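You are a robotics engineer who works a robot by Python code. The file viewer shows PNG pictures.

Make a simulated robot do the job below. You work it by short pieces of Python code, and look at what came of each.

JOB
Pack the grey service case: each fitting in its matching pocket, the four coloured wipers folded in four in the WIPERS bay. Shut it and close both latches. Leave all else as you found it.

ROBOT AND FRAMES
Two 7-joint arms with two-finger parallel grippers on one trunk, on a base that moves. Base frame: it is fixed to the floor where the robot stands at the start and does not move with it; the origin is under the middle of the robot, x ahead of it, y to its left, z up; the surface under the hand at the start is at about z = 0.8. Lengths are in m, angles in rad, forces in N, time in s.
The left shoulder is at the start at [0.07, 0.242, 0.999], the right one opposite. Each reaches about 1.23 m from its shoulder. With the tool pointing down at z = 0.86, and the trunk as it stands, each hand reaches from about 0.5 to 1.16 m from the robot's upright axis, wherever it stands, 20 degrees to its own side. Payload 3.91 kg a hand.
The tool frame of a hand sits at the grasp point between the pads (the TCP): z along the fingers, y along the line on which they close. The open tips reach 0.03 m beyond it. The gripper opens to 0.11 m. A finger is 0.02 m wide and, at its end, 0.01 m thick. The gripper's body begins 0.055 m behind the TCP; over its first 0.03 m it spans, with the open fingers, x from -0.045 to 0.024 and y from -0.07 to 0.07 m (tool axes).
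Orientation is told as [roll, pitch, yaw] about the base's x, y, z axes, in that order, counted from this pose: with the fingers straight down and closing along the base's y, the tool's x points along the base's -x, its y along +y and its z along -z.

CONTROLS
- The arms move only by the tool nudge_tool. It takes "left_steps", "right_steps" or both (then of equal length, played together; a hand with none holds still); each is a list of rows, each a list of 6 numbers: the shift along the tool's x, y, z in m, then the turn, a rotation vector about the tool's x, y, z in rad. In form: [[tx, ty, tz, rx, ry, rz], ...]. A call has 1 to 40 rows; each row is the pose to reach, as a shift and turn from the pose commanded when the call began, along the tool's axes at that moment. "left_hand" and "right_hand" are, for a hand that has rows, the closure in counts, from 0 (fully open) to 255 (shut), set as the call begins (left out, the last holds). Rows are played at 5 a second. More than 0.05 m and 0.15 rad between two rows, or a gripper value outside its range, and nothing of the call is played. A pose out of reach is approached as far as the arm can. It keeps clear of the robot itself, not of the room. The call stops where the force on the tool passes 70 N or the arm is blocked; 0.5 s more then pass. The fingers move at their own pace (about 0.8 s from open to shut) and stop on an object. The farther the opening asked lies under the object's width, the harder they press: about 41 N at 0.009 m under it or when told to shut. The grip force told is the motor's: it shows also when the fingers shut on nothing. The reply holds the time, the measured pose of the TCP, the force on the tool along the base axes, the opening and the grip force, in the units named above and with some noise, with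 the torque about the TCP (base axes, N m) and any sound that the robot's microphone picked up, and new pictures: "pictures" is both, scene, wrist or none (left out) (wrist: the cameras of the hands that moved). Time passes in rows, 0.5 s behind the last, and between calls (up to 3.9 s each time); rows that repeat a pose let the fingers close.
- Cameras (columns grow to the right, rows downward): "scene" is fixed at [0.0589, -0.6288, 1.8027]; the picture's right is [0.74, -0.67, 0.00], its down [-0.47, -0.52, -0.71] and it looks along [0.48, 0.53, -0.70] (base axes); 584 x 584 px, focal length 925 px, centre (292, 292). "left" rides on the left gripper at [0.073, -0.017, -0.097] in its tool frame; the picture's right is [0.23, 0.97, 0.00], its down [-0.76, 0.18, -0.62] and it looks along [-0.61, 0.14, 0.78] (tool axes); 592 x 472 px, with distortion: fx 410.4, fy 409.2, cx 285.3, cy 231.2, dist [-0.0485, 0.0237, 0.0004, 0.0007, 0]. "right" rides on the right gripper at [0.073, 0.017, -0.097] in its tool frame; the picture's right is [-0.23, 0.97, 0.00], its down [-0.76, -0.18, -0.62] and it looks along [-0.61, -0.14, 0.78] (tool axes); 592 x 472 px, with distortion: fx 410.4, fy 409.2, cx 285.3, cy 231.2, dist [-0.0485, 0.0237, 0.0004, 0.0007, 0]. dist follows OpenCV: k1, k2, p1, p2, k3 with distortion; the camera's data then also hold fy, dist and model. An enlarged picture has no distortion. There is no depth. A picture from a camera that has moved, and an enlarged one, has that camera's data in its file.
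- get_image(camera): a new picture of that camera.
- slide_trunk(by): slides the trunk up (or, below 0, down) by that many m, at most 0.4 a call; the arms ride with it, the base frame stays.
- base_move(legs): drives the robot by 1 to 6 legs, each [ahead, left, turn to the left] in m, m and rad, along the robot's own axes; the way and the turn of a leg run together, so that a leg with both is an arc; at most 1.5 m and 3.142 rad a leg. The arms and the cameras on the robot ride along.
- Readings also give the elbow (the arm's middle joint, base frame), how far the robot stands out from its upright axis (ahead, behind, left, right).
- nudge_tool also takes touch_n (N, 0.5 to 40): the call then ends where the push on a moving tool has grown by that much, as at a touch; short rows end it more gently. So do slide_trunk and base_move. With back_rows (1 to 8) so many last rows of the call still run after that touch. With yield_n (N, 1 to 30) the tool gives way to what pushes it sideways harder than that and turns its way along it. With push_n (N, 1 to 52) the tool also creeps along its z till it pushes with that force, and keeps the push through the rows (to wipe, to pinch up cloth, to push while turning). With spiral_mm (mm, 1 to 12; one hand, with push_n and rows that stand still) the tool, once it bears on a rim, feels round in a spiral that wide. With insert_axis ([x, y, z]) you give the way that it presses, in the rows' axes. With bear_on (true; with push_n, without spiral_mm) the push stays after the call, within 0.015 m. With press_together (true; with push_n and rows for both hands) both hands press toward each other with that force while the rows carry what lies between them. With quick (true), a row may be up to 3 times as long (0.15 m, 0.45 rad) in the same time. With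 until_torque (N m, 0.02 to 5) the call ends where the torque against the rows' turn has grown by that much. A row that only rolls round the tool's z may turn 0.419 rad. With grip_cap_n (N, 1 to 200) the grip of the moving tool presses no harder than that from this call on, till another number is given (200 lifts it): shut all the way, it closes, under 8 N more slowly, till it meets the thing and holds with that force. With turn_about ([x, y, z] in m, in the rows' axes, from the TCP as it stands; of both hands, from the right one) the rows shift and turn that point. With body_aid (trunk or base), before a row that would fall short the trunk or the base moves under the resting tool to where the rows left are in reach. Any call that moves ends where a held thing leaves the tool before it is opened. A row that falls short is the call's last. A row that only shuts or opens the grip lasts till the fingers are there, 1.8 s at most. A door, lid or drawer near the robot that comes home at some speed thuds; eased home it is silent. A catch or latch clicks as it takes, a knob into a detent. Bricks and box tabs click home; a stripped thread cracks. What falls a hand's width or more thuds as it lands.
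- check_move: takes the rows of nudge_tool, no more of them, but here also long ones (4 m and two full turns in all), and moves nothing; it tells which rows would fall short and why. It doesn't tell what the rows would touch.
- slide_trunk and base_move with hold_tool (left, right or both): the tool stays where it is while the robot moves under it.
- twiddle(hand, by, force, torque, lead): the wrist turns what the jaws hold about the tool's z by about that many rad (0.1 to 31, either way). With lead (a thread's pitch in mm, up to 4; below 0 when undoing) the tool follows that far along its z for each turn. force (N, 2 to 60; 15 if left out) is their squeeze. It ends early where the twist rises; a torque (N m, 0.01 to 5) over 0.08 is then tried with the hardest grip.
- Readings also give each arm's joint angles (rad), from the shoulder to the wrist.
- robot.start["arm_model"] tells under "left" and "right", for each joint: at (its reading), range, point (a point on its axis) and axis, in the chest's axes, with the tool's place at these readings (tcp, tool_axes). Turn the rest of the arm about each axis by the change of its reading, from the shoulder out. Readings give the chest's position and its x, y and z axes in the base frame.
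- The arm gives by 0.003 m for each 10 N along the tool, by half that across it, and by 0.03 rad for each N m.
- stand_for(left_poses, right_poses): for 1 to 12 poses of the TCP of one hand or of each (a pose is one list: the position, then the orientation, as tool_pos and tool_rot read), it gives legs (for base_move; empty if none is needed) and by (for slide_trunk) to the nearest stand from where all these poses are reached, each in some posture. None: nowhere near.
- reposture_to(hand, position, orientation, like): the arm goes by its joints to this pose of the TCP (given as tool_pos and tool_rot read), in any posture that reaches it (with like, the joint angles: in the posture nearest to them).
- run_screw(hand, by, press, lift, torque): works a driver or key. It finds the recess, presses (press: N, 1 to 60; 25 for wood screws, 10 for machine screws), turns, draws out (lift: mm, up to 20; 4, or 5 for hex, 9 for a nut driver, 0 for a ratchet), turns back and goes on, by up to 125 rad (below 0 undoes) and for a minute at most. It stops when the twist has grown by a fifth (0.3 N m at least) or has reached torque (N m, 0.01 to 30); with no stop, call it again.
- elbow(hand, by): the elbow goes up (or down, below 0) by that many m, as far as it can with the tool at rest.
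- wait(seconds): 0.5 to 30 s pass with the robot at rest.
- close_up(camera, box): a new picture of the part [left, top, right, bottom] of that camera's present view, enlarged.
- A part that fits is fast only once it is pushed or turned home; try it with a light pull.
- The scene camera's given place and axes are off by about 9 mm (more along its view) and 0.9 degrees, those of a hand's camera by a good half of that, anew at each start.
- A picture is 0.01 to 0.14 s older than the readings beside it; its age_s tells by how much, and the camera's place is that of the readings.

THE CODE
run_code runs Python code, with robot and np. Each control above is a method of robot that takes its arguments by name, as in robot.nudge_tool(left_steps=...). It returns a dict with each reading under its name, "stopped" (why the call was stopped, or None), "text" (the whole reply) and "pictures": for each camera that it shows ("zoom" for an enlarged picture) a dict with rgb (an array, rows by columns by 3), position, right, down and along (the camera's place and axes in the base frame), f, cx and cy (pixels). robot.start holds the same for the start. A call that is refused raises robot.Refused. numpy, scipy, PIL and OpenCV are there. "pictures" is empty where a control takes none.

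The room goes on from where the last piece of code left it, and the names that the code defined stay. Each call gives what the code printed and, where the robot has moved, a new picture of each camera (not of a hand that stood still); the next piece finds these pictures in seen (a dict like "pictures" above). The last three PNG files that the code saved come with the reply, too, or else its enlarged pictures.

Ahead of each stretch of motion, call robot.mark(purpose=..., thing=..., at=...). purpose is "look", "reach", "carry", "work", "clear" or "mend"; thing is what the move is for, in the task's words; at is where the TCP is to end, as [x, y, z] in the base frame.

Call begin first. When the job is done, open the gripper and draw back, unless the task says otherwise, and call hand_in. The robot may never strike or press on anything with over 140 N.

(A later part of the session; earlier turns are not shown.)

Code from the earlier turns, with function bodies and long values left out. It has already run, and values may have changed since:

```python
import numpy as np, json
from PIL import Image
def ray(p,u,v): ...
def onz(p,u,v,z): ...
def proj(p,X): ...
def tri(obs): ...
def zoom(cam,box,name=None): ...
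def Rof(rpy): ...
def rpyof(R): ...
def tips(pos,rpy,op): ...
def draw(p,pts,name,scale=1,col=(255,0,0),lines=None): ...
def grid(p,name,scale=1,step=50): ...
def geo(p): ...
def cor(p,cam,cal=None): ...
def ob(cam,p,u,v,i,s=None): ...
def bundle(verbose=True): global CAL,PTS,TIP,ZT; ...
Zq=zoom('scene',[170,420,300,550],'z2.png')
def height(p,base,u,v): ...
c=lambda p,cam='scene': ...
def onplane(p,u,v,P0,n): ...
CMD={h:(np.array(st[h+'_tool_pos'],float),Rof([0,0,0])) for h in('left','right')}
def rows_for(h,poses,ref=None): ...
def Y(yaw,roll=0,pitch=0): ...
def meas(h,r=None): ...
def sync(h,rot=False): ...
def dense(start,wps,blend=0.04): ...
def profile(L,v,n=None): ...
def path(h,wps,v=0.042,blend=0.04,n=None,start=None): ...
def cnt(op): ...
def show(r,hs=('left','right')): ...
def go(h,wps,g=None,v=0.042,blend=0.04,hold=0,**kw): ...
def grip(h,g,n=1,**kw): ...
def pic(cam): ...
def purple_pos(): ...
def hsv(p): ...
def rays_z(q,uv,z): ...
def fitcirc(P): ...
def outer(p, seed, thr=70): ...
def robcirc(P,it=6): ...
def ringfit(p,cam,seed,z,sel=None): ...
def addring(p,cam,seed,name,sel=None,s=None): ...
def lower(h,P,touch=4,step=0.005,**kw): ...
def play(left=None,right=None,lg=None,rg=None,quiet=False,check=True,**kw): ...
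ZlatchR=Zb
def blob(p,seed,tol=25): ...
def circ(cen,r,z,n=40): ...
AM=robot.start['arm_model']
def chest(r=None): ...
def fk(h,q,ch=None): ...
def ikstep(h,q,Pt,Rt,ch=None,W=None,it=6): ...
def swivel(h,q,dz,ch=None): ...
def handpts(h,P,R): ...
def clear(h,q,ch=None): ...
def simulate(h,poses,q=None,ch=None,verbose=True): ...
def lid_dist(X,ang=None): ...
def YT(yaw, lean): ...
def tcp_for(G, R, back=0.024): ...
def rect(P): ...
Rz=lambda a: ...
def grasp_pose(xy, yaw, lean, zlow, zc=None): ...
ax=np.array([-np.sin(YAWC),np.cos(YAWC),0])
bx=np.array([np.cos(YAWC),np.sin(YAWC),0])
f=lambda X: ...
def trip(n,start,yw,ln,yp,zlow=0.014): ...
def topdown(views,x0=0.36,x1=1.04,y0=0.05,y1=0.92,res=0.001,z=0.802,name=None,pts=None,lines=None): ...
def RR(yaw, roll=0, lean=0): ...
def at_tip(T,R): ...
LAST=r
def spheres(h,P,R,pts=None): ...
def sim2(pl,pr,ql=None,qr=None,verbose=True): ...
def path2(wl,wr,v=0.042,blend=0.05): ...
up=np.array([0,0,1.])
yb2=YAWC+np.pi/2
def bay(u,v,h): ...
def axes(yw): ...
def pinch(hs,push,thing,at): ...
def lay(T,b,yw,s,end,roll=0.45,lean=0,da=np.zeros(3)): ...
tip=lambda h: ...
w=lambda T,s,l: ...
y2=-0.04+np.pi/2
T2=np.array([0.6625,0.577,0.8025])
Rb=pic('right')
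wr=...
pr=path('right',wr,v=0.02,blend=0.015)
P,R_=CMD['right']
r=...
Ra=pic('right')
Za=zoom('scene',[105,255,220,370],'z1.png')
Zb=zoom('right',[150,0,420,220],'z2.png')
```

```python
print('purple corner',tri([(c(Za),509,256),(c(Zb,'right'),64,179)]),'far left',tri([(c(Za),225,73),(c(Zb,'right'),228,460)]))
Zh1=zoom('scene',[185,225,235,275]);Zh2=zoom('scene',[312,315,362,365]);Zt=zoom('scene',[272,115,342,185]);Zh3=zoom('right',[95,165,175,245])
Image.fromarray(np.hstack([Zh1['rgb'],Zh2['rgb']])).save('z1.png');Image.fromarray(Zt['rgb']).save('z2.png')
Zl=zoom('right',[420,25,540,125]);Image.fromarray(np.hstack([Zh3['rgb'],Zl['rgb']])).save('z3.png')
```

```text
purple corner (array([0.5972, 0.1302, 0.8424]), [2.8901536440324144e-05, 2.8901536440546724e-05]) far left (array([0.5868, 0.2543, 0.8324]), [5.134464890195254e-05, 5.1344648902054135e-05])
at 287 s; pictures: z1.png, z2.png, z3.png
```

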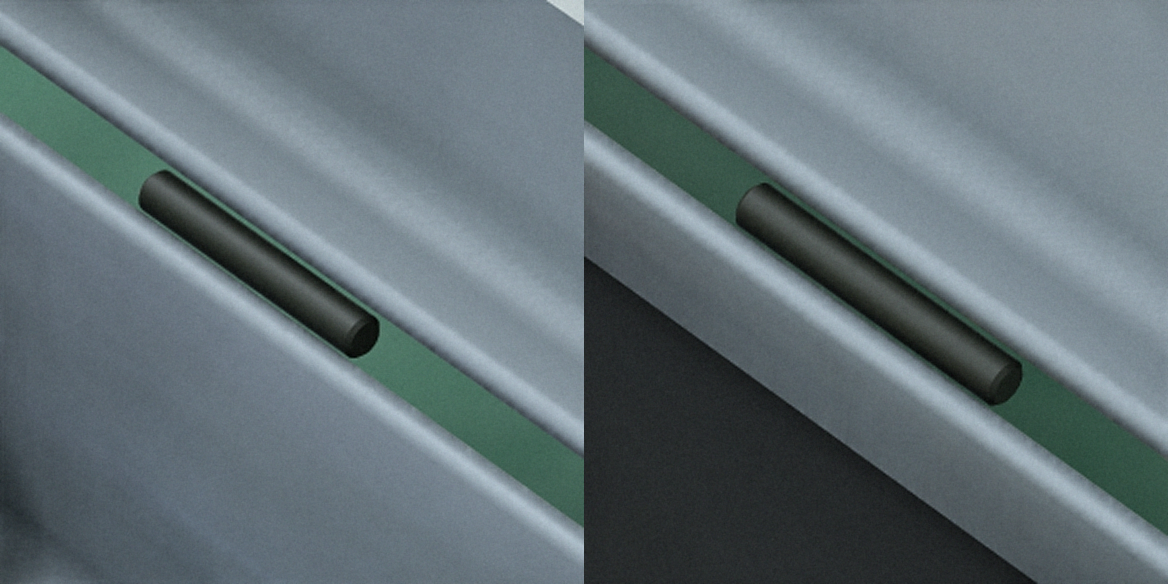

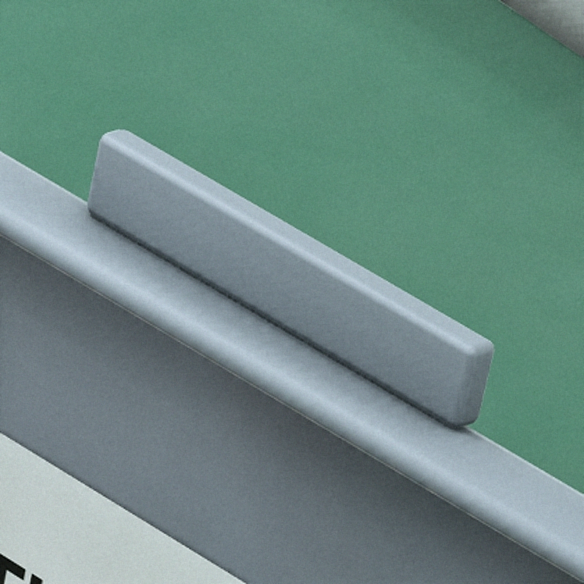

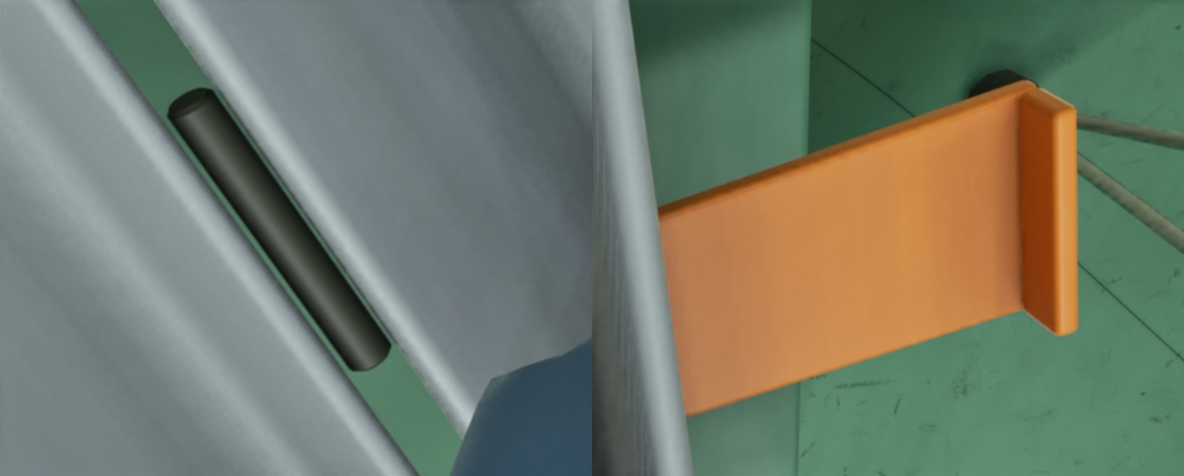

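```python
k1=tri([(c(Zh1),365,337),(c(Zh3,'right'),188,102)]);k2=tri([(c(Zh1),155,192),(c(Zh3,'right'),371,356)]);print(k1,k2)
zh=(k1[0][2]+k2[0][2])/2
k3=onz(c(Zh2),422,384,zh);k4=onz(c(Zh2),168,205,zh);print(k3,k4)
HM=(k1[0]+k2[0]+k3+k4)/4;d=(k1[0]+k2[0]-k3-k4)/2;print('hinge mid',HM,'yaw',np.arctan2(-d[0],d[1]))
Zs3=zoom('scene',[40,290,140,390])
q=c(Zq);qr=c(ZlatchR,'right')
for n,s_,r_ in[('R hook+',(40,156),(468,50)),('R hook-',(115,217),(203,70)),('R root+',(181,76),(342,433)),('R root-',(249,141),(122,444)),('R end-',(112,247),(170,38))]:
    X,e=tri([(q,*s_),(qr,*r_)]);print(n,X,np.round(e,4),'case',(X-HM)@bx,(X-HM)@ax)
for n,s_,r_ in[('L hook+',(76,299),(476,330)),('L hook-',(153,365),(476,108)),('L end-',(157,402),(438,82))]:
    X,e=tri([(c(Zs3),*s_),(c(Zl,'right'),*r_)]);print(n,X,np.round(e,4),'case',(X-HM)@bx,(X-HM)@ax)
# tab: symmetric about the case's middle
for hw in(0.03,0.035,0.04):
    out=[]
    for uv,s in[((87,212),1),((461,428),-1),((101,137),1),((477,355),-1),((495,344),-1)]:
        X=onplane(c(Zt),*uv,HM+ax*s*hw,ax);D=X-HM;out.append((round(np.hypot(D@bx,D[2]),4),round(np.degrees(np.arctan2(D[2],-D@bx)),2)))
    print(hw,out)
for n in('labelBL','labelTL'): D=PTS[n]-HM;print(n,D@bx,D@ax,D[2])
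```

```text
(array([0.6538, 0.1723, 0.8797]), [0.0001643822738236288, 0.00016438227382359333]) (array([0.6517, 0.2121, 0.8788]), [0.00036525853659385315, 0.0003652585365939329])
[ 0.6693 -0.087   0.8793] [ 0.6667 -0.0479  0.8793]
hinge mid [0.6604 0.0624 0.8793] yaw 0.058538562674992946
R hook+ [ 0.4029 -0.0689  0.8706] [0.0001 0.0001] case -0.26522920164906016 -0.11478227580112851
R hook- [ 0.4046 -0.0987  0.873 ] [0.0005 0.0005] case -0.2653896316492483 -0.14465472336964683
R root+ [ 0.4548 -0.0618  0.8516] [0.0003 0.0003] case -0.21297960965403948 -0.1109908022367142
R root- [ 0.4533 -0.0945  0.8572] [0.0002 0.0002] case -0.21648000216773822 -0.1435045644415829
R end- [ 0.4029 -0.0991  0.8613] [0.0001 0.0001] case -0.26708868359008114 -0.14497138925630076
L hook+ [0.3875 0.1904 0.8712] [0.0003 0.0003] case -0.2642959745762968 0.1450068530893867
L hook- [0.3894 0.1607 0.872 ] [0.0004 0.0004] case -0.26421601886619556 0.11525818622235867
L end- [0.3885 0.1611 0.8594] [0.0001 0.0001] case -0.26510732339045995 0.11565999519520953
0.03 [(np.float64(0.2206), np.float64(105.19)), (np.float64(0.2076), np.float64(112.36)), (np.float64(0.2334), np.float64(105.13)), (np.float64(0.2201), np.float64(111.87)), (np.float64(0.2216), np.float64(112.85))]
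0.035 [(np.float64(0.2171), np.float64(106.82)), (np.float64(0.2109), np.float64(110.35)), (np.float64(0.2299), np.float64(106.66)), (np.float64(0.2234), np.float64(109.99)), (np.float64(0.2247), np.float64(110.96))]
0.04 [(np.float64(0.2138), np.float64(108.49)), (np.float64(0.2144), np.float64(108.4)), (np.float64(0.2267), np.float64(108.24)), (np.float64(0.2268), np.float64(108.15)), (np.float64(0.228), np.float64(109.11))]
labelBL 0.02726848843638977 0.1486718343757707 0.04373816642648565
labelTL 0.058540133015289826 0.14903973826213598 0.15980322416132964
at 287 s; pictures: 435_zoom.png
```

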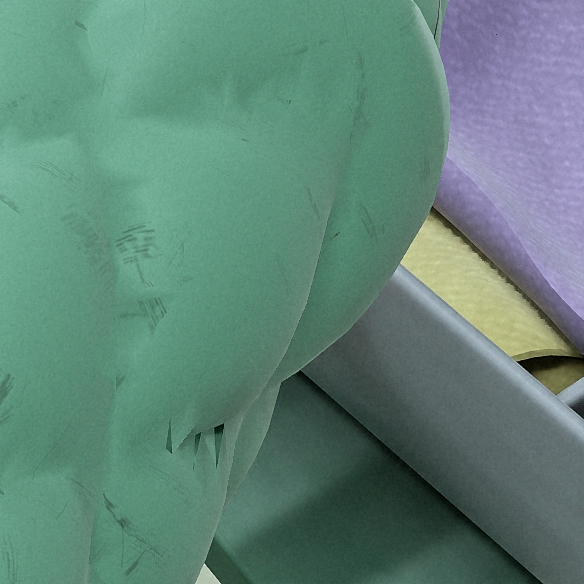

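```python
YAWC=0.060;bx,ax=axes(YAWC);yb2=YAWC+np.pi/2
def lidpose(th,ut=0.2175,w0=0.015):
    u=-bx*np.cos(th)+up*np.sin(th);w=bx*np.sin(th)+up*np.cos(th)
    return at_tip(HM+u*ut+w*w0,RR(yb2,np.pi/2-th))
TH0=np.radians(105.07)
def cs(x,y,z): return HM*[1,1,0]+bx*x+ax*y+up*z
rg=np.array(AM['right']['range'])
C1,A1=chest()
for dx,dy,dz in((0,0,0),(-0.1,-0.2,0),(-0.15,-0.3,0),(-0.2,-0.3,0),(-0.2,-0.35,0),(-0.25,-0.3,0),(-0.2,-0.3,-0.1),(-0.2,-0.2,0)):
    ch=(C1+[dx,dy,dz],A1);q=np.array(LAST['right_joint angles']);s0=(CMD['right'][0]+[dx,dy,dz],CMD['right'][1])
    ps=path('right',[([0.6,0.06,1.2],RR(yb2,0)),lidpose(TH0,0.26),lidpose(TH0)],start=s0)+[lidpose(t) for t in np.linspace(TH0,0,25)]
    ps+=path('right',[at_tip(cs(-0.29,0,0.89),RR(yb2,1.5)),at_tip(cs(-0.29,-0.13,0.838),RR(yb2,1.4)),at_tip(cs(-0.22,-0.13,0.885),RR(yb2,1.4)),at_tip(cs(-0.29,0.13,0.838),RR(yb2,1.4)),at_tip(cs(-0.22,0.13,0.885),RR(yb2,1.4))],start=ps[-1])
    Q=[];E=[]
    for P,R in ps: q=ikstep('right',q,P,R,ch);Q.append(q);E.append(fk('right',q,ch)[2][3])
    Q=np.array(Q);E=np.array(E);print(dx,dy,dz,'margin',np.round(np.minimum(Q-rg[:,0],rg[:,1]-Q).min(0),2),'elbow end',E[-1],'min z',E[:,2].min().round(2),'min y',E[:,1].min().round(2))
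```

```text
0 0 0 margin [ 0.71 -0.17 -0.25  0.    1.06  0.18  1.87] elbow end [-0.2785  0.0919  0.9157] min z 0.92 min y -0.2
-0.1 -0.2 0 margin [ 1.05  0.95  0.34 -0.07  0.96  0.24  2.04] elbow end [ 0.2353 -0.3048  1.0917] min z 1.07 min y -0.4
-0.15 -0.3 0 margin [ 1.08  0.97  0.34 -0.01  0.94  0.25  2.08] elbow end [ 0.2889 -0.3097  1.0605] min z 1.03 min y -0.49
-0.2 -0.3 0 margin [1.09 0.88 0.41 0.08 0.95 0.23 1.98] elbow end [ 0.2454 -0.31    1.0747] min z 1.04 min y -0.49
-0.2 -0.35 0 margin [1.1  0.82 0.32 0.09 0.94 0.24 2.03] elbow end [ 0.2928 -0.3037  1.0781] min z 1.04 min y -0.54
-0.25 -0.3 0 margin [1.11 0.77 0.48 0.18 0.97 0.2  1.86] elbow end [ 0.2025 -0.3073  1.0851] min z 1.06 min y -0.49
-0.2 -0.3 -0.1 margin [ 1.01  0.85  0.45 -0.04  0.92  0.12  1.97] elbow end [ 0.259  -0.3196  1.0364] min z 1.0 min y -0.49
-0.2 -0.2 0 margin [1.08 0.98 0.53 0.11 0.99 0.21 1.87] elbow end [ 0.1518 -0.2975  1.1003] min z 1.08 min y -0.39
at 287 s; pictures: none, as the robot has not moved
```

```python
def lidpose(th,ut=0.2175,w0=0.015,rel=0):
    u=-bx*np.cos(th)+up*np.sin(th);w=bx*np.sin(th)+up*np.cos(th)
    return at_tip(HM+u*ut+w*w0,RR(yb2,np.pi/2-th-rel))
for dx,dy,dz in((0,0,0.15),(0,0,0.24),(0,-0.1,0.24),(0,0.1,0.24),(0,-0.2,0.24)):
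    ch=(C1+[dx,dy,dz],A1);q=np.array(LAST['right_joint angles']);s0=(CMD['right'][0]+[dx,dy,dz],CMD['right'][1])
    ps=path('right',[lidpose(TH0,0.28),lidpose(TH0)],start=s0);n0=len(ps);ps+=[lidpose(t) for t in np.linspace(TH0,0,25)];n1=len(ps)
    ps+=path('right',[at_tip(cs(-0.29,0,0.89),RR(yb2,1.4)),at_tip(cs(-0.29,-0.13,0.838),RR(yb2,1.2)),at_tip(cs(-0.22,-0.13,0.885),RR(yb2,1.2)),at_tip(cs(-0.29,0.13,0.838),RR(yb2,1.2)),at_tip(cs(-0.22,0.13,0.885),RR(yb2,1.2))],start=ps[-1])
    Q=[];E=[]
    for P,R in ps: q=ikstep('right',q,P,R,ch);Q.append(q);E.append(fk('right',q,ch)[2][3])
    Q=np.array(Q);E=np.array(E);M=np.minimum(Q-rg[:,0],rg[:,1]-Q)
    print(dx,dy,dz,'margin lid',np.round(M[:n1].min(0),2),'latch',np.round(M[n1:].min(0),2),'\n   elbow lid end',E[n1-1],np.round(Q[n1-1],2),'end',E[-1],np.round(Q[-1],2))
```

```text
0 0 0.15 margin lid [ 0.58 -0.24 -0.19  0.14  1.12  0.38  1.85] latch [ 0.61 -0.23 -0.5   0.21  2.24  1.65  2.49] 
   elbow lid end [-0.2507  0.1549  1.0017] [ 2.39  2.8  -2.72  2.04 -0.54  0.31 -0.53] end [-0.2252  0.0008  1.0969] [ 2.28  2.45 -3.06  2.31 -0.53 -0.36 -0.44]
0 0 0.24 margin lid [ 0.52  0.51 -0.91  0.24  1.05  0.49  1.83] latch [ 0.49  0.45 -0.98  0.39  1.07  1.12  1.76] 
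   elbow lid end [-0.0748 -0.1285  1.261 ] [ 2.45  2.05 -3.48  1.86 -1.82 -0.89  1.1 ] end [-0.0822 -0.1148  1.2386] [ 2.48  2.1  -3.53  2.13 -1.14 -0.66  0.37]
0 -0.1 0.24 margin lid [1.18 1.01 0.26 0.13 1.14 0.44 2.  ] latch [1.95 1.15 0.17 0.34 1.55 0.45 1.94] 
   elbow lid end [ 0.2279 -0.2449  1.3085] [ 0.85  1.17 -2.3   1.95 -1.32 -1.56  0.9 ] end [ 0.2766 -0.2163  1.2836] [ 0.89  1.06 -2.28  2.18 -0.92 -1.43  0.61]
0 0.1 0.24 margin lid [ 0.51 -0.11 -0.19  0.25  1.16  0.47  1.66] latch [ 0.54 -0.1  -0.38  0.48  2.58  1.53  2.2 ] 
   elbow lid end [-0.2081  0.1919  1.0942] [ 2.45  2.68 -2.75  1.73 -0.19  0.5  -0.81] end [-0.2332  0.1376  1.1566] [ 2.32  2.54 -2.95  2.04 -0.25 -0.06 -0.73]
0 -0.2 0.24 margin lid [1.18 1.11 0.39 0.05 1.12 0.41 2.15] latch [1.83 1.25 0.3  0.32 1.59 0.41 2.14] 
   elbow lid end [ 0.2483 -0.3131  1.2521] [ 0.74  1.05 -2.17  2.01 -1.28 -1.6   0.73] end [ 0.3018 -0.2633  1.2104] [ 0.76  0.9  -2.13  2.19 -0.86 -1.53  0.46]
at 287 s; pictures: none, as the robot has not moved
```

```python
robot.mark(purpose='reach',thing='lid of the case',at=list(map(float,lidpose(TH0)[0])))
r=robot.slide_trunk(by=0.23);LAST=r;print(r['stopped'])
r=robot.base_move(legs=[[0,-0.17,0]]);LAST=r;show(r);print(r['robot x, y, heading'],r['chest position'],r['trunk travel left (down, up)'])
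sync('left',rot=True);sync('right',rot=True)
ps=path('right',[lidpose(TH0,0.30),lidpose(TH0,0.25)],blend=0.04)
arc=[lidpose(t) for t in np.linspace(TH0,0,16)]
lat=[at_tip(cs(-0.29,0,0.89),RR(yb2,1.4)),at_tip(cs(-0.29,-0.13,0.838),RR(yb2,1.2)),at_tip(cs(-0.22,-0.13,0.885),RR(yb2,1.2)),at_tip(cs(-0.29,0.13,0.838),RR(yb2,1.2)),at_tip(cs(-0.22,0.13,0.885),RR(yb2,1.2))]
print(len(ps),robot.check_move(right_steps=rows_for('right',ps[::2]+arc+lat))['text'])
sim2(None,ps)
```

```text
None
t=291.8 stopped=None
 left: pos [0.716, 0.6315, 1.2484] rot [0.0, -0.002, 0.009] F [0.1, -0.2, -0.6] M [0.05, 0.01, 0.03] op 0.0216 grip 0.1 elbow [0.445, 1.045, 1.555] cmd-err [-0.004  -0.1685  0.2284]
 right: pos [0.5244, -0.0328, 1.2614] rot [0.0, 0.002, 1.508] F [0.3, 0.8, -0.1] M [-0.11, 0.03, 0.0] op 0.0245 grip 0.1 elbow [0.14, -0.365, 1.483] cmd-err [-0.0006 -0.1678  0.2314]
[0.0025, 0.4158, -0.006] [0.0128, 0.4159, 1.4742] [-0.92, 0.02]
10 every row is in reach
hands 0.456(7) lidL 0.335(0) lidR 0.014(9) rows 10 [ 1.81  0.86 -1.95  1.96  1.64 -1.33  1.08] [ 1.62  0.9  -1.92  1.69  1.74 -1.46 -0.9 ]
at 292 s; pictures: scene, right, left
```

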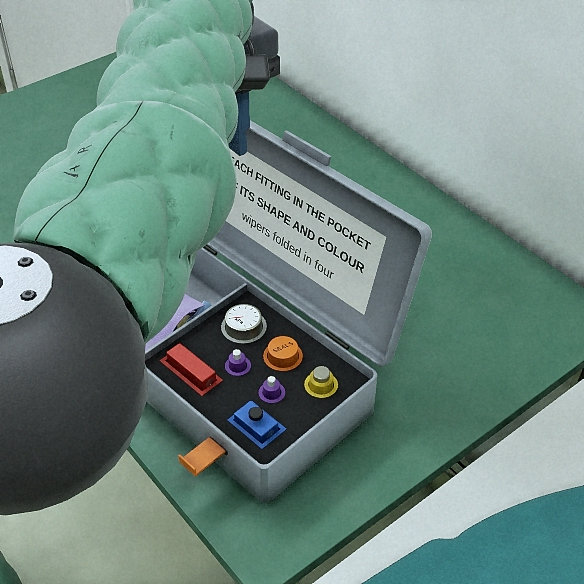

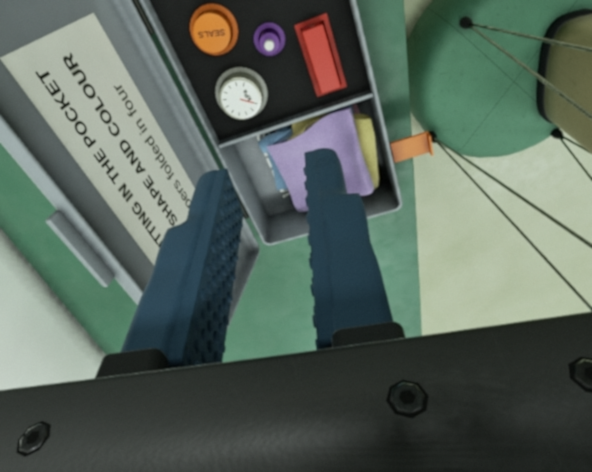

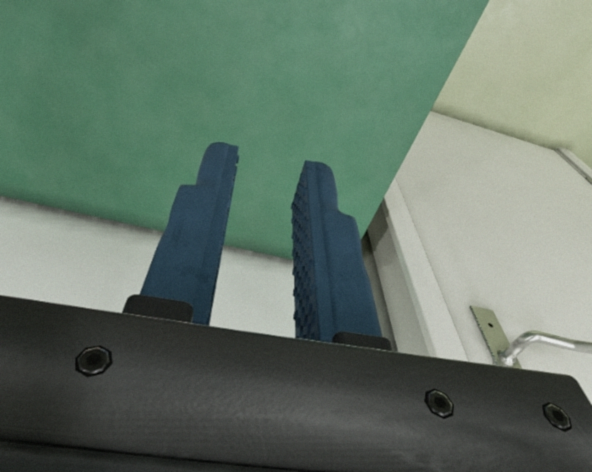

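```python
Rtop=pic('right');Ztop=zoom('right',[170,0,450,250],'z3.png')
r=play(right=ps,rg=cnt(0.03))
def tabbox(th):
    u=-bx*np.cos(th)+up*np.sin(th);w=bx*np.sin(th)+up*np.cos(th)
    return [np.array([HM+u*l+ax*y+w*d for l,y in[(.2136,-.04),(.2285,-.04),(.2285,.04),(.2136,.04),(.2136,-.04)]]) for d in(.0127,.0177)]
Za=zoom('right',[170,10,390,250]);draw(c(Za,'right'),None,'z1.png',2,lines=tabbox(TH0))
Zb=zoom('scene',[260,70,370,180]);draw(c(Zb),tips(r['right_tool_pos'],r['right_tool_rot'],r['right_opening']),'z2.png',1,lines=tabbox(TH0))
```

```text
t=295.0 stopped=None
 right: pos [0.7464, 0.0632, 1.1456] rot [0.26, -0.003, 1.634] F [0.3, 0.6, 0.2] M [-0.07, 0.02, 0.0] op 0.0305 grip 0.0 elbow [0.417, -0.243, 1.483] cmd-err [-0.0011 -0.0044 -0.0001]
  > right joints allow a turn about the tool's z of: [3.84, -2.094]
at 295 s; pictures: scene, right, z3.png, z1.png, z2.png
```

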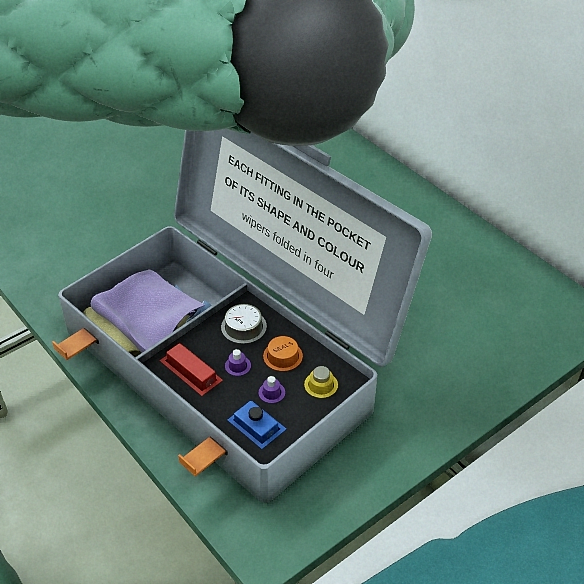

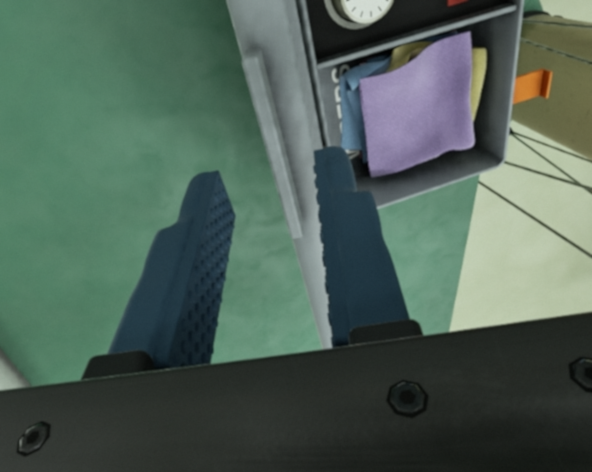

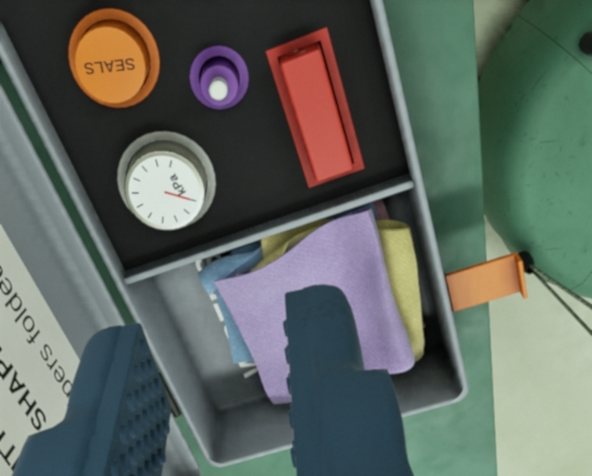

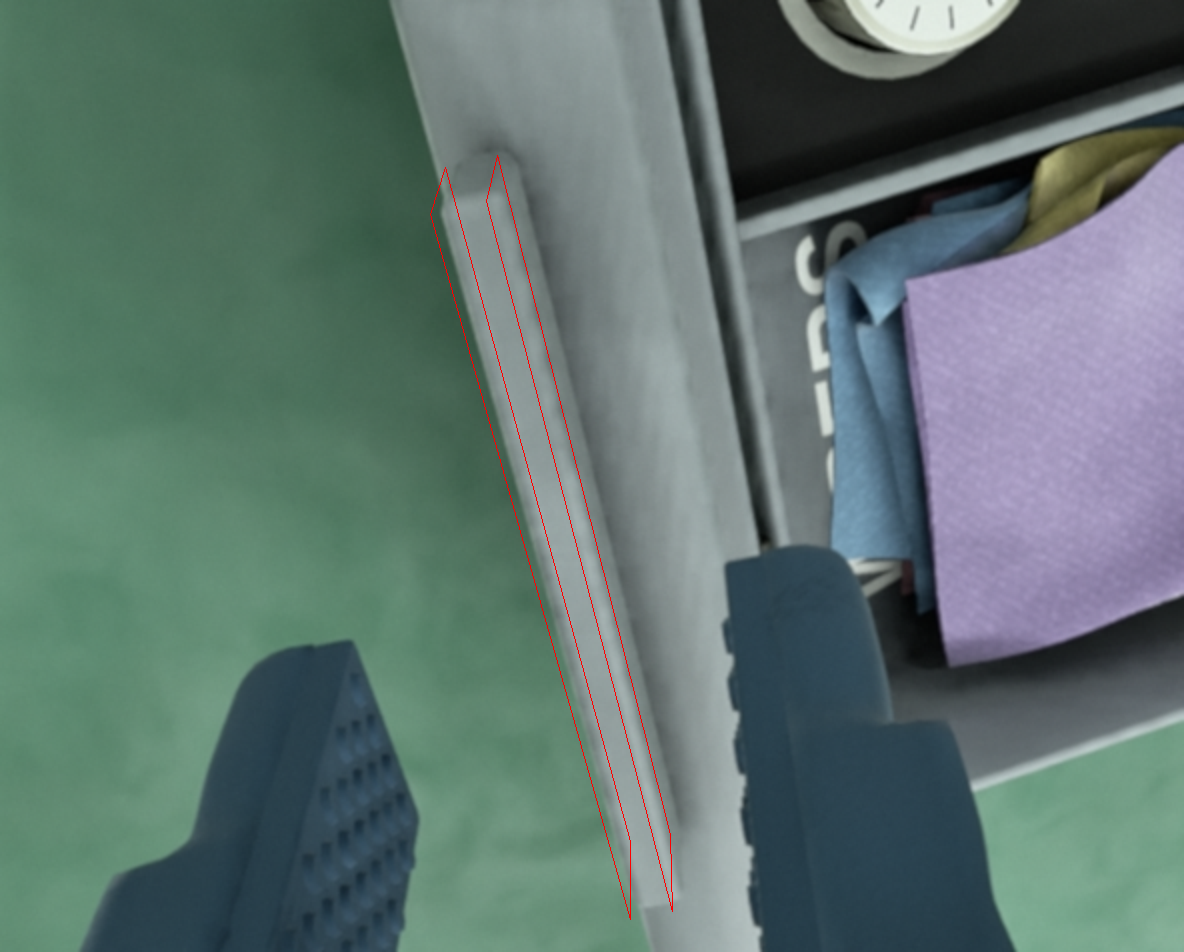

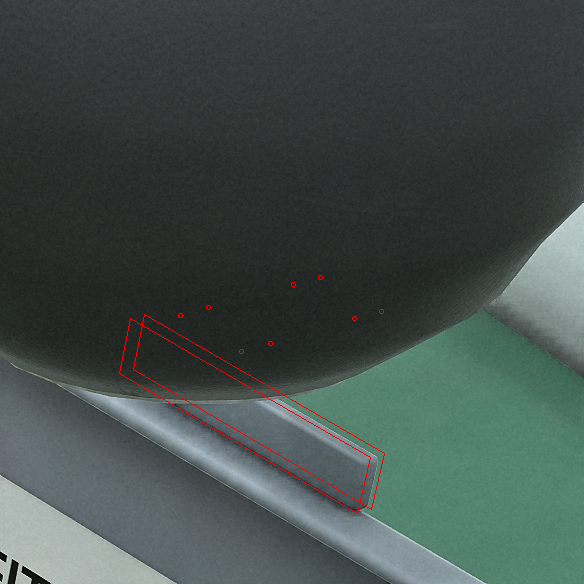

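```python
Zf1=zoom('scene',[140,280,380,520],'z1.png');Zf2=zoom('scene',[70,235,230,395],'z2.png');Zf3=zoom('right',[320,10,520,190],'z3.png')
```

```text
at 295 s; pictures: z1.png, z2.png, z3.png
```

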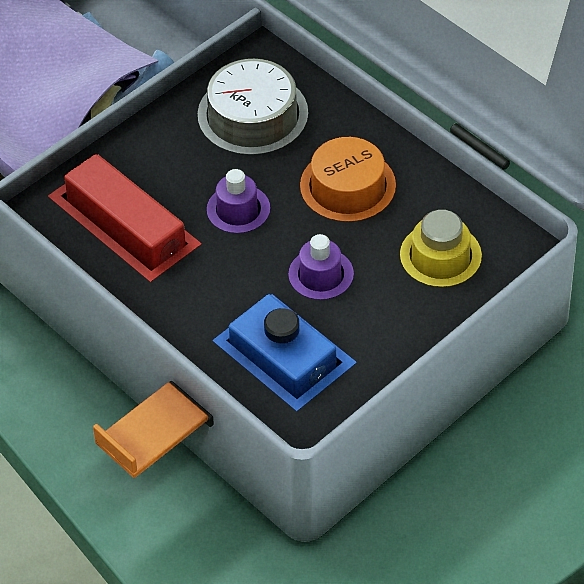

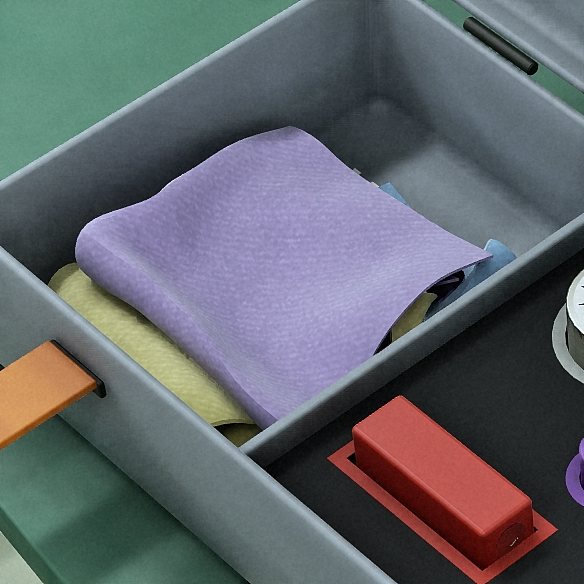

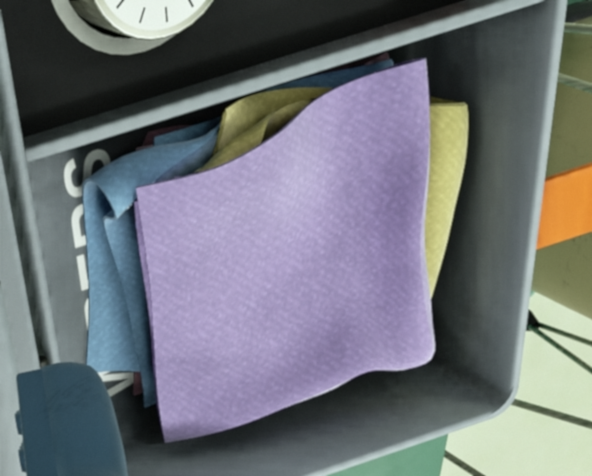

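```python
sync('right',rot=True);W0=0.0137
r=go('right',[lidpose(TH0,0.2178,W0)],v=0.02)
r=grip('right',255,n=1,grip_cap_n=5)
Image.fromarray(pic('right')['rgb']).save('z1.png')
assert 0.002<r['right_opening']<0.009
sync('right')
robot.mark(purpose='work',thing='lid of the case (shut it)',at=list(map(float,lidpose(0,0.2178,W0)[0])))
ths=TH0-profile(TH0-np.radians(4),0.1)*(TH0-np.radians(4))
r=play(right=[lidpose(t,0.2178,W0) for t in ths])
```

```text
t=295.9 stopped=None
 right: pos [0.738, 0.0665, 1.1149] rot [0.269, 0.002, 1.625] F [0.0, 0.5, 0.4] M [-0.06, -0.04, 0.0] op 0.0305 grip 0.1 elbow [0.419, -0.241, 1.469] cmd-err [ 0.0001 -0.0005 -0.0001]
  > right joints allow a turn about the tool's z of: [3.84, -2.094]
t=298.5 stopped=None
 right: pos [0.7378, 0.0666, 1.1145] rot [0.265, 0.002, 1.63] F [0.5, -1.8, 0.3] M [-0.1, -0.08, 0.02] op 0.0059 grip 5.1 elbow [0.418, -0.242, 1.468] cmd-err [-0.0001 -0.0004 -0.0005]
  > left_mean force: [0.21, -0.56, -0.68]
  > right_mean force: [0.21, 0.01, 0.44]
  > right joints allow a turn about the tool's z of: [3.84, -2.094]
t=303.0 stopped=None
 right: pos [0.4132, 0.0481, 0.9113] rot [-1.496, 0.0, 1.63] F [-0.3, 0.8, -1.3] M [-0.06, 0.02, 0.02] op 0.006 grip 5.7 elbow [0.21, -0.314, 1.284] cmd-err [-0.0014  0.0005  0.0011]
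  > right joints allow a turn about the tool's z of: [2.269, -3.665]
at 303 s; pictures: scene, right, z1.png
```

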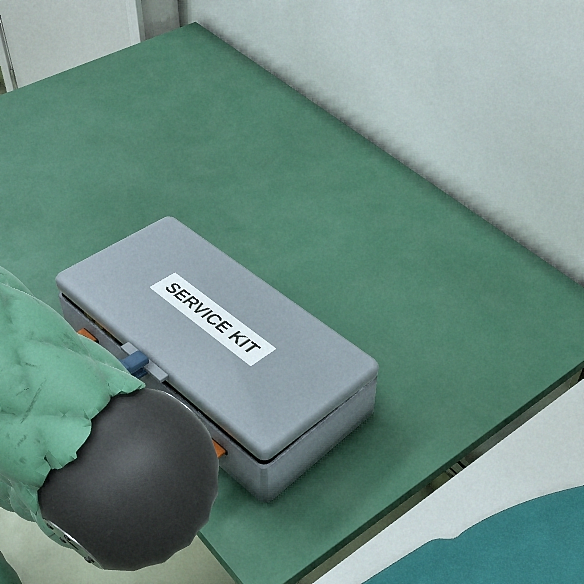

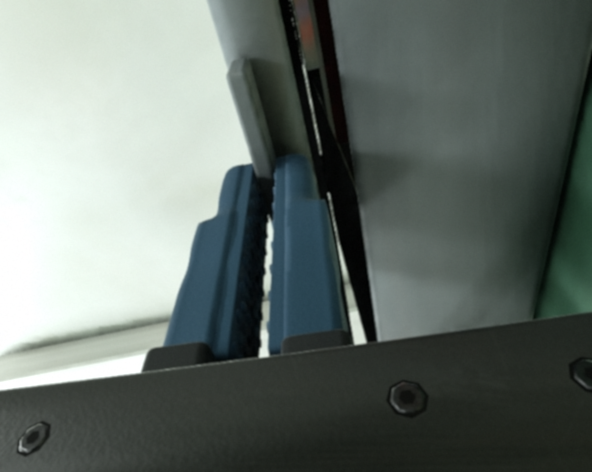

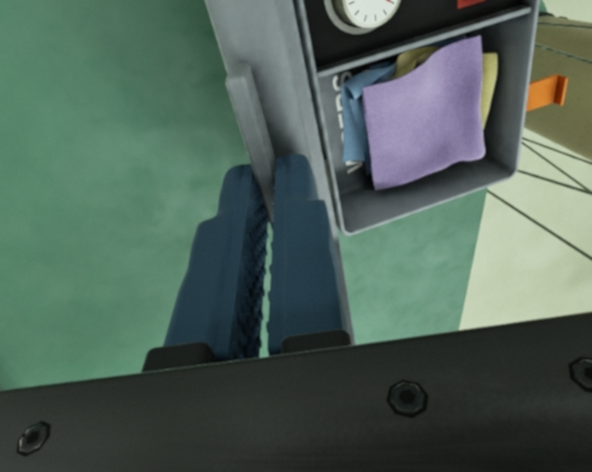

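```python
Za=zoom('right',[190,30,390,230],'z1.png');Zb=zoom('scene',[95,320,195,420],'z2.png')
ths=np.radians(np.linspace(4,-1,6)[1:])
r=play(right=[lidpose(t,0.2178,W0) for t in ths],touch_n=4)
Zc=zoom('scene',[40,200,400,520],'z3.png')
```

```text
t=304.6 stopped=stopped in row 5 (right hand): the force on the tool changed by as much as was asked; the commanded pose now lies on the row's line, as far along as the tool got
 right: pos [0.4118, 0.0481, 0.8951] rot [-1.569, 0.0, 1.628] F [-0.7, 0.5, 2.7] M [-0.08, -0.08, 0.11] op 0.006 grip 4.6 elbow [0.22, -0.303, 1.264] cmd-err [0. 0. 0.]
  > right joints allow a turn about the tool's z of: [2.269, -3.84]
  > heard: thud
  > stopped in row 5 (right hand): the force on the tool changed by as much as was asked; the commanded pose now lies on the row's line, as far along as the tool got
at 305 s; pictures: scene, right, z1.png, z2.png, z3.png
```

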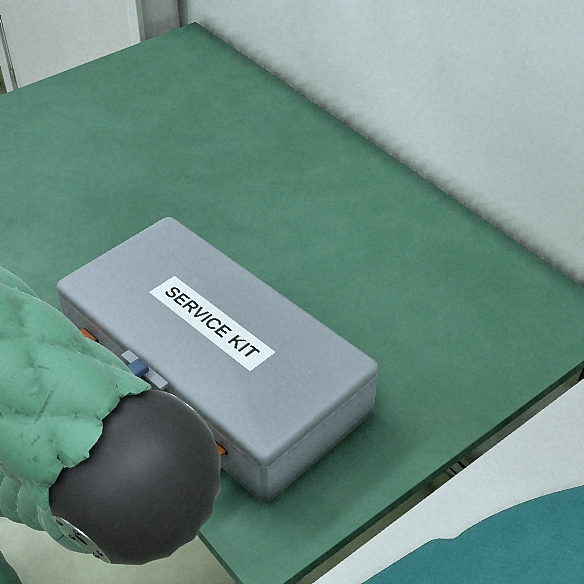

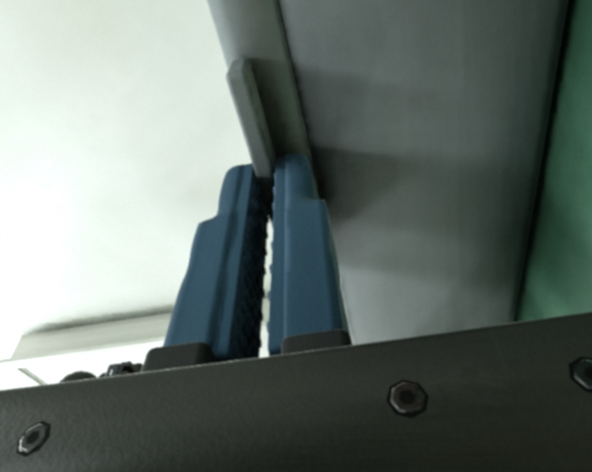

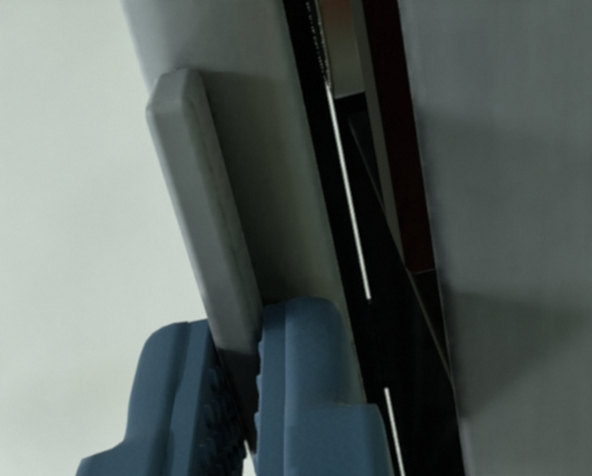

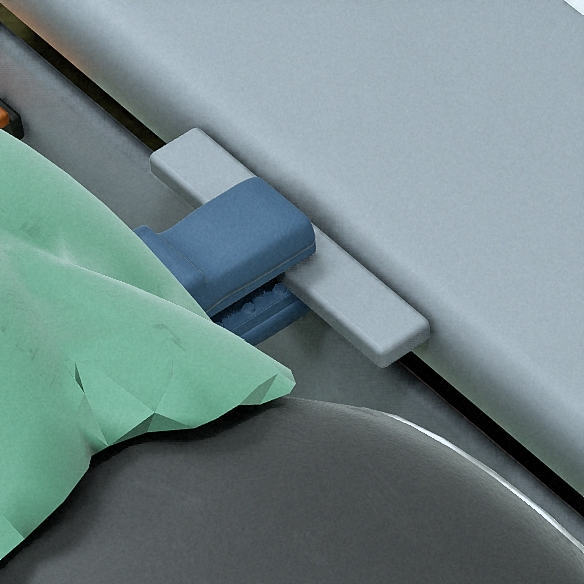

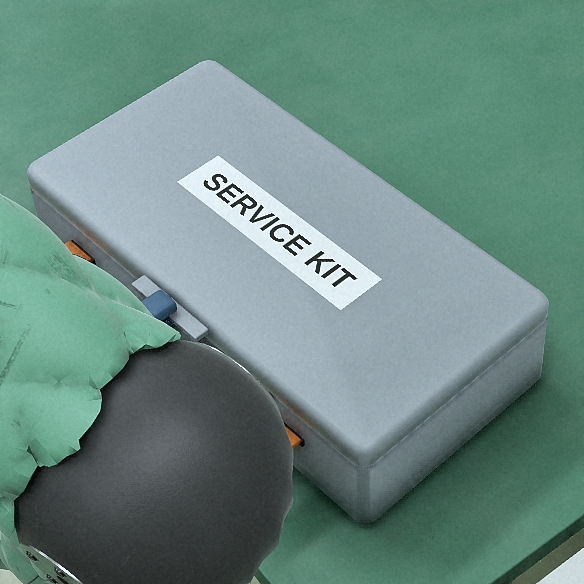

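```python
robot.mark(purpose='clear',thing='lid of the case',at=list(map(float,cs(-0.315,0,0.89))))
sync('right',rot=True)
r=grip('right',cnt(0.016),quiet=True)
RL=RR(yb2,1.5);OPL=0.016
def latchpose(ay,phi,rho=0.038,t=0.002,op=None):
    op=OPL if op is None else op
    C=cs(-0.2155-rho*np.cos(phi)-t*np.sin(phi),ay,0.8525+rho*np.sin(phi)-t*np.cos(phi))
    upv=RL[:,1]*np.sign(RL[2,1])
    return at_tip(C-upv*(op/2+0.008),RL)
def under(ay): P,R=latchpose(ay,0);return [(P-0.04*bx-0.005*up,R),(P-0.005*up,R)]
P,R_=CMD['right']
wr=[(P-0.068*bx,R_)]+under(-0.13)
ps=path('right',wr,v=0.028,blend=0.015)
print('lowest tip z',min((p+R[:,2]*.03)[2] for p,R in ps)-0.018)
robot.mark(purpose='reach',thing='right latch',at=list(map(float,ps[-1][0])))
r=play(right=ps)
Image.fromarray(pic('right')['rgb']).save('z1.png')
```

```text
lowest tip z 0.8115400802143351
t=308.2 stopped=None
 right: pos [0.3855, -0.0838, 0.8316] rot [-1.498, -0.002, 1.632] F [0.3, 0.7, 0.3] M [-0.1, 0.02, 0.01] op 0.016 grip 0.0 elbow [0.172, -0.327, 1.291] cmd-err [ 0.0014  0.0007 -0.0001]
  > right joints allow a turn about the tool's z of: [1.92, -4.014]
at 308 s; pictures: scene, right, z1.png
```

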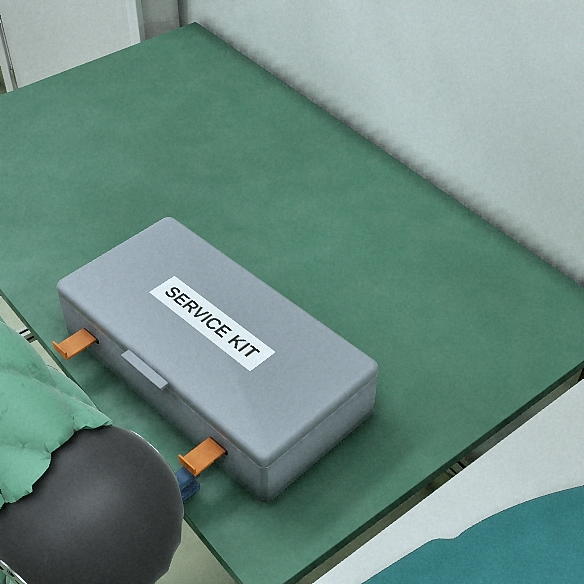

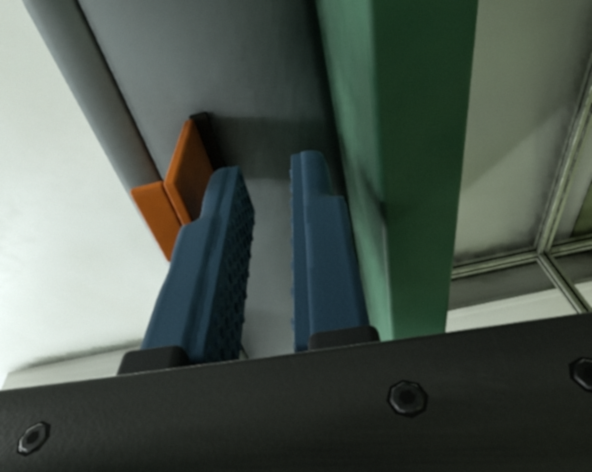

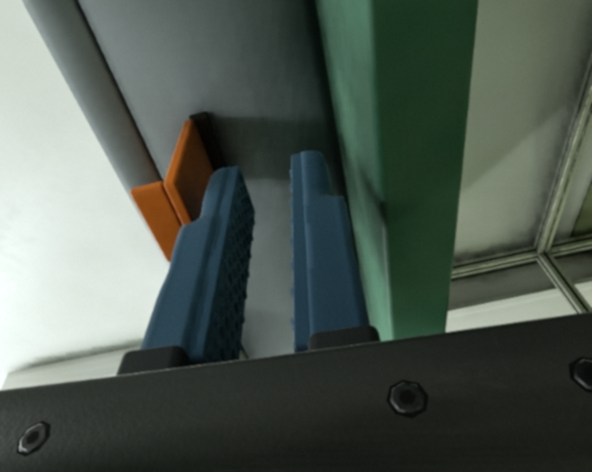

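```python
sync('right')
def swing(ay,p0=14,p1=92,touch=14):
    phis=np.radians(np.r_[np.arange(p0,70,9),np.arange(72,p1+1,5)])
    return play(right=[latchpose(ay,p,rho=0.038+0.005*min(1,p/1.3)) for p in phis],touch_n=touch)
robot.mark(purpose='work',thing='right latch (close it)',at=list(map(float,latchpose(-0.13,np.pi/2,0.043)[0])))
r=swing(-0.13)
Za=zoom('right',[120,40,380,250],'z1.png');Zb=zoom('scene',[165,385,285,505],'z2.png')
tipc=meas('right')[0]+meas('right')[1][:,2]*0.03;print((tipc-HM)@bx,tipc[2])
```

```text
t=311.7 stopped=None
 right: pos [0.4165, -0.0822, 0.8806] rot [-1.498, -0.002, 1.632] F [-8.7, 1.4, 0.0] M [-0.08, -0.07, 0.05] op 0.0158 grip 0.1 elbow [0.162, -0.34, 1.328] cmd-err [-0.0051  0.     -0.0011]
  > right joints allow a turn about the tool's z of: [1.92, -4.014]
  > heard: click
-0.2221741123292449 0.8784180428988246
at 312 s; pictures: scene, right, z1.png, z2.png
```

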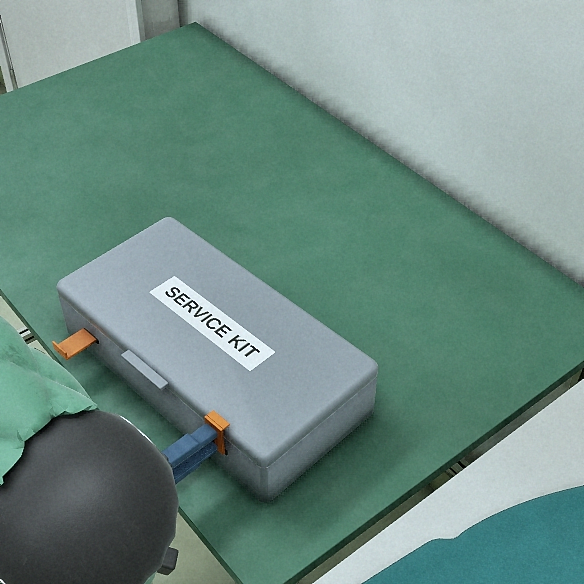

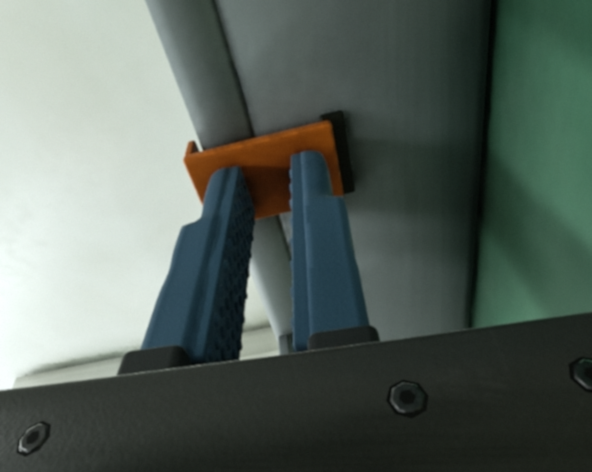

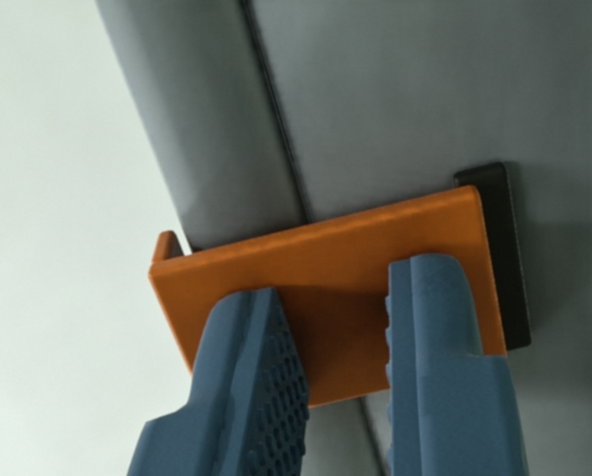

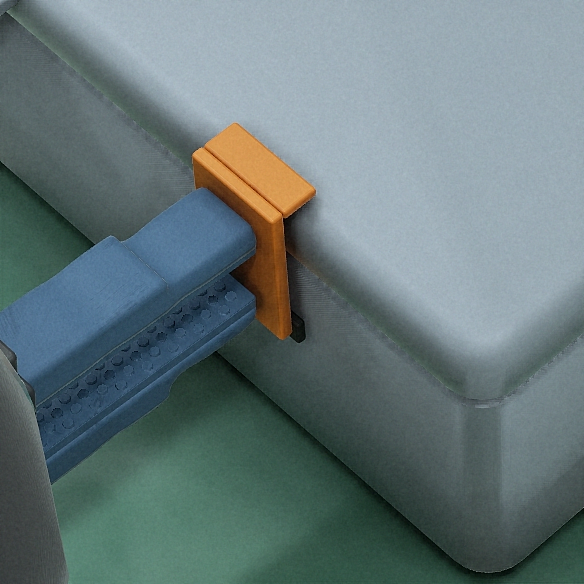

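```python
P,R_=CMD['right']
wr=[(P-0.05*bx,R_),(latchpose(0.0,0)[0]-0.04*bx+0.02*up,RL)]+under(0.13)
ps=path('right',wr,v=0.033,blend=0.02)
robot.mark(purpose='reach',thing='left latch',at=list(map(float,ps[-1][0])))
r=play(right=ps)
Za=zoom('right',[100,40,380,280],'z3.png')
```

```text
t=315.3 stopped=None
 right: pos [0.3685, 0.1752, 0.8314] rot [-1.498, 0.0, 1.632] F [0.1, 0.6, 0.1] M [-0.08, -0.02, 0.02] op 0.016 grip 0.2 elbow [0.238, -0.228, 1.152] cmd-err [-0.      0.0001 -0.0003]
  > right joints allow a turn about the tool's z of: [2.443, -3.665]
at 315 s; pictures: scene, right, z3.png
```

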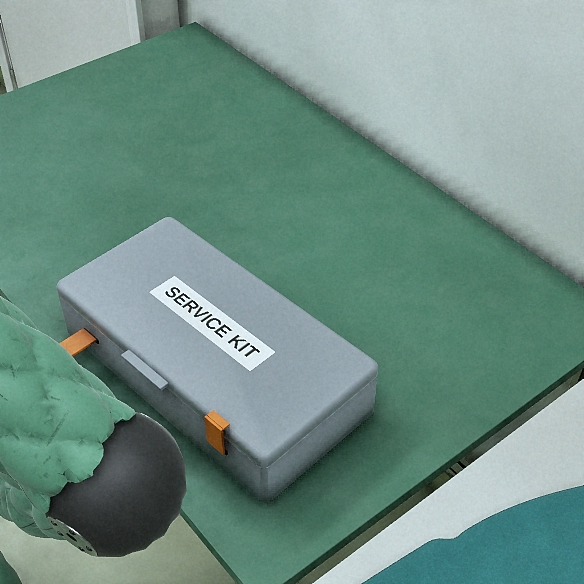

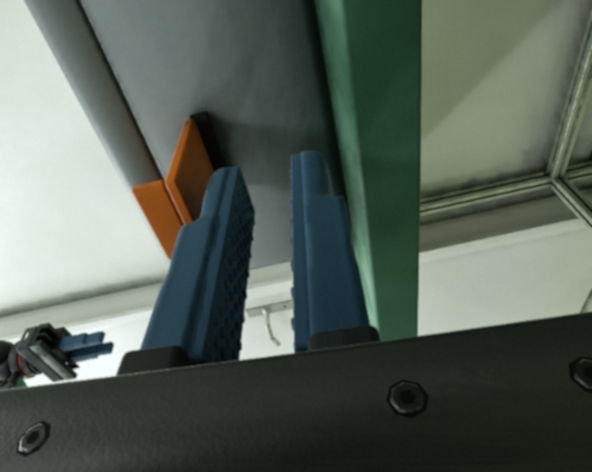

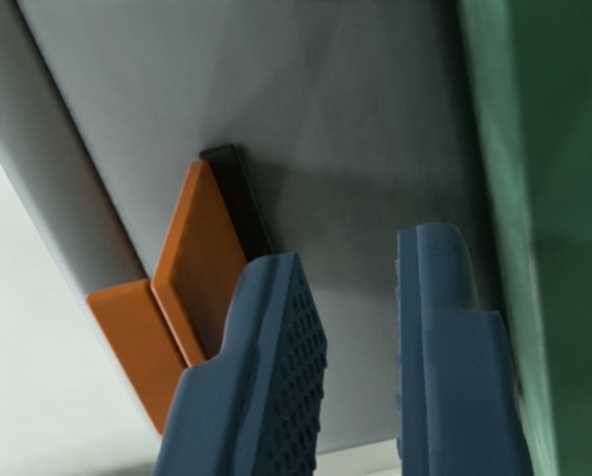

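```python
sync('right')
robot.mark(purpose='work',thing='left latch (close it)',at=list(map(float,latchpose(0.13,np.pi/2,0.043)[0])))
r=swing(0.13)
Za=zoom('right',[120,40,380,250],'z1.png');Zb=zoom('scene',[40,270,160,390],'z2.png')
tipc=meas('right')[0]+meas('right')[1][:,2]*0.03;print((tipc-HM)@bx,tipc[2])
```

```text
t=318.9 stopped=None
 right: pos [0.4022, 0.1773, 0.8809] rot [-1.499, -0.002, 1.634] F [-10.3, 1.6, 1.4] M [-0.06, -0.18, -0.01] op 0.016 grip 0.5 elbow [0.249, -0.245, 1.18] cmd-err [-0.0038 -0.     -0.0008]
  > right joints allow a turn about the tool's z of: [2.443, -3.665]
  > heard: click
-0.22088569378537276 0.8787479644704944
at 319 s; pictures: scene, right, z1.png, z2.png
```

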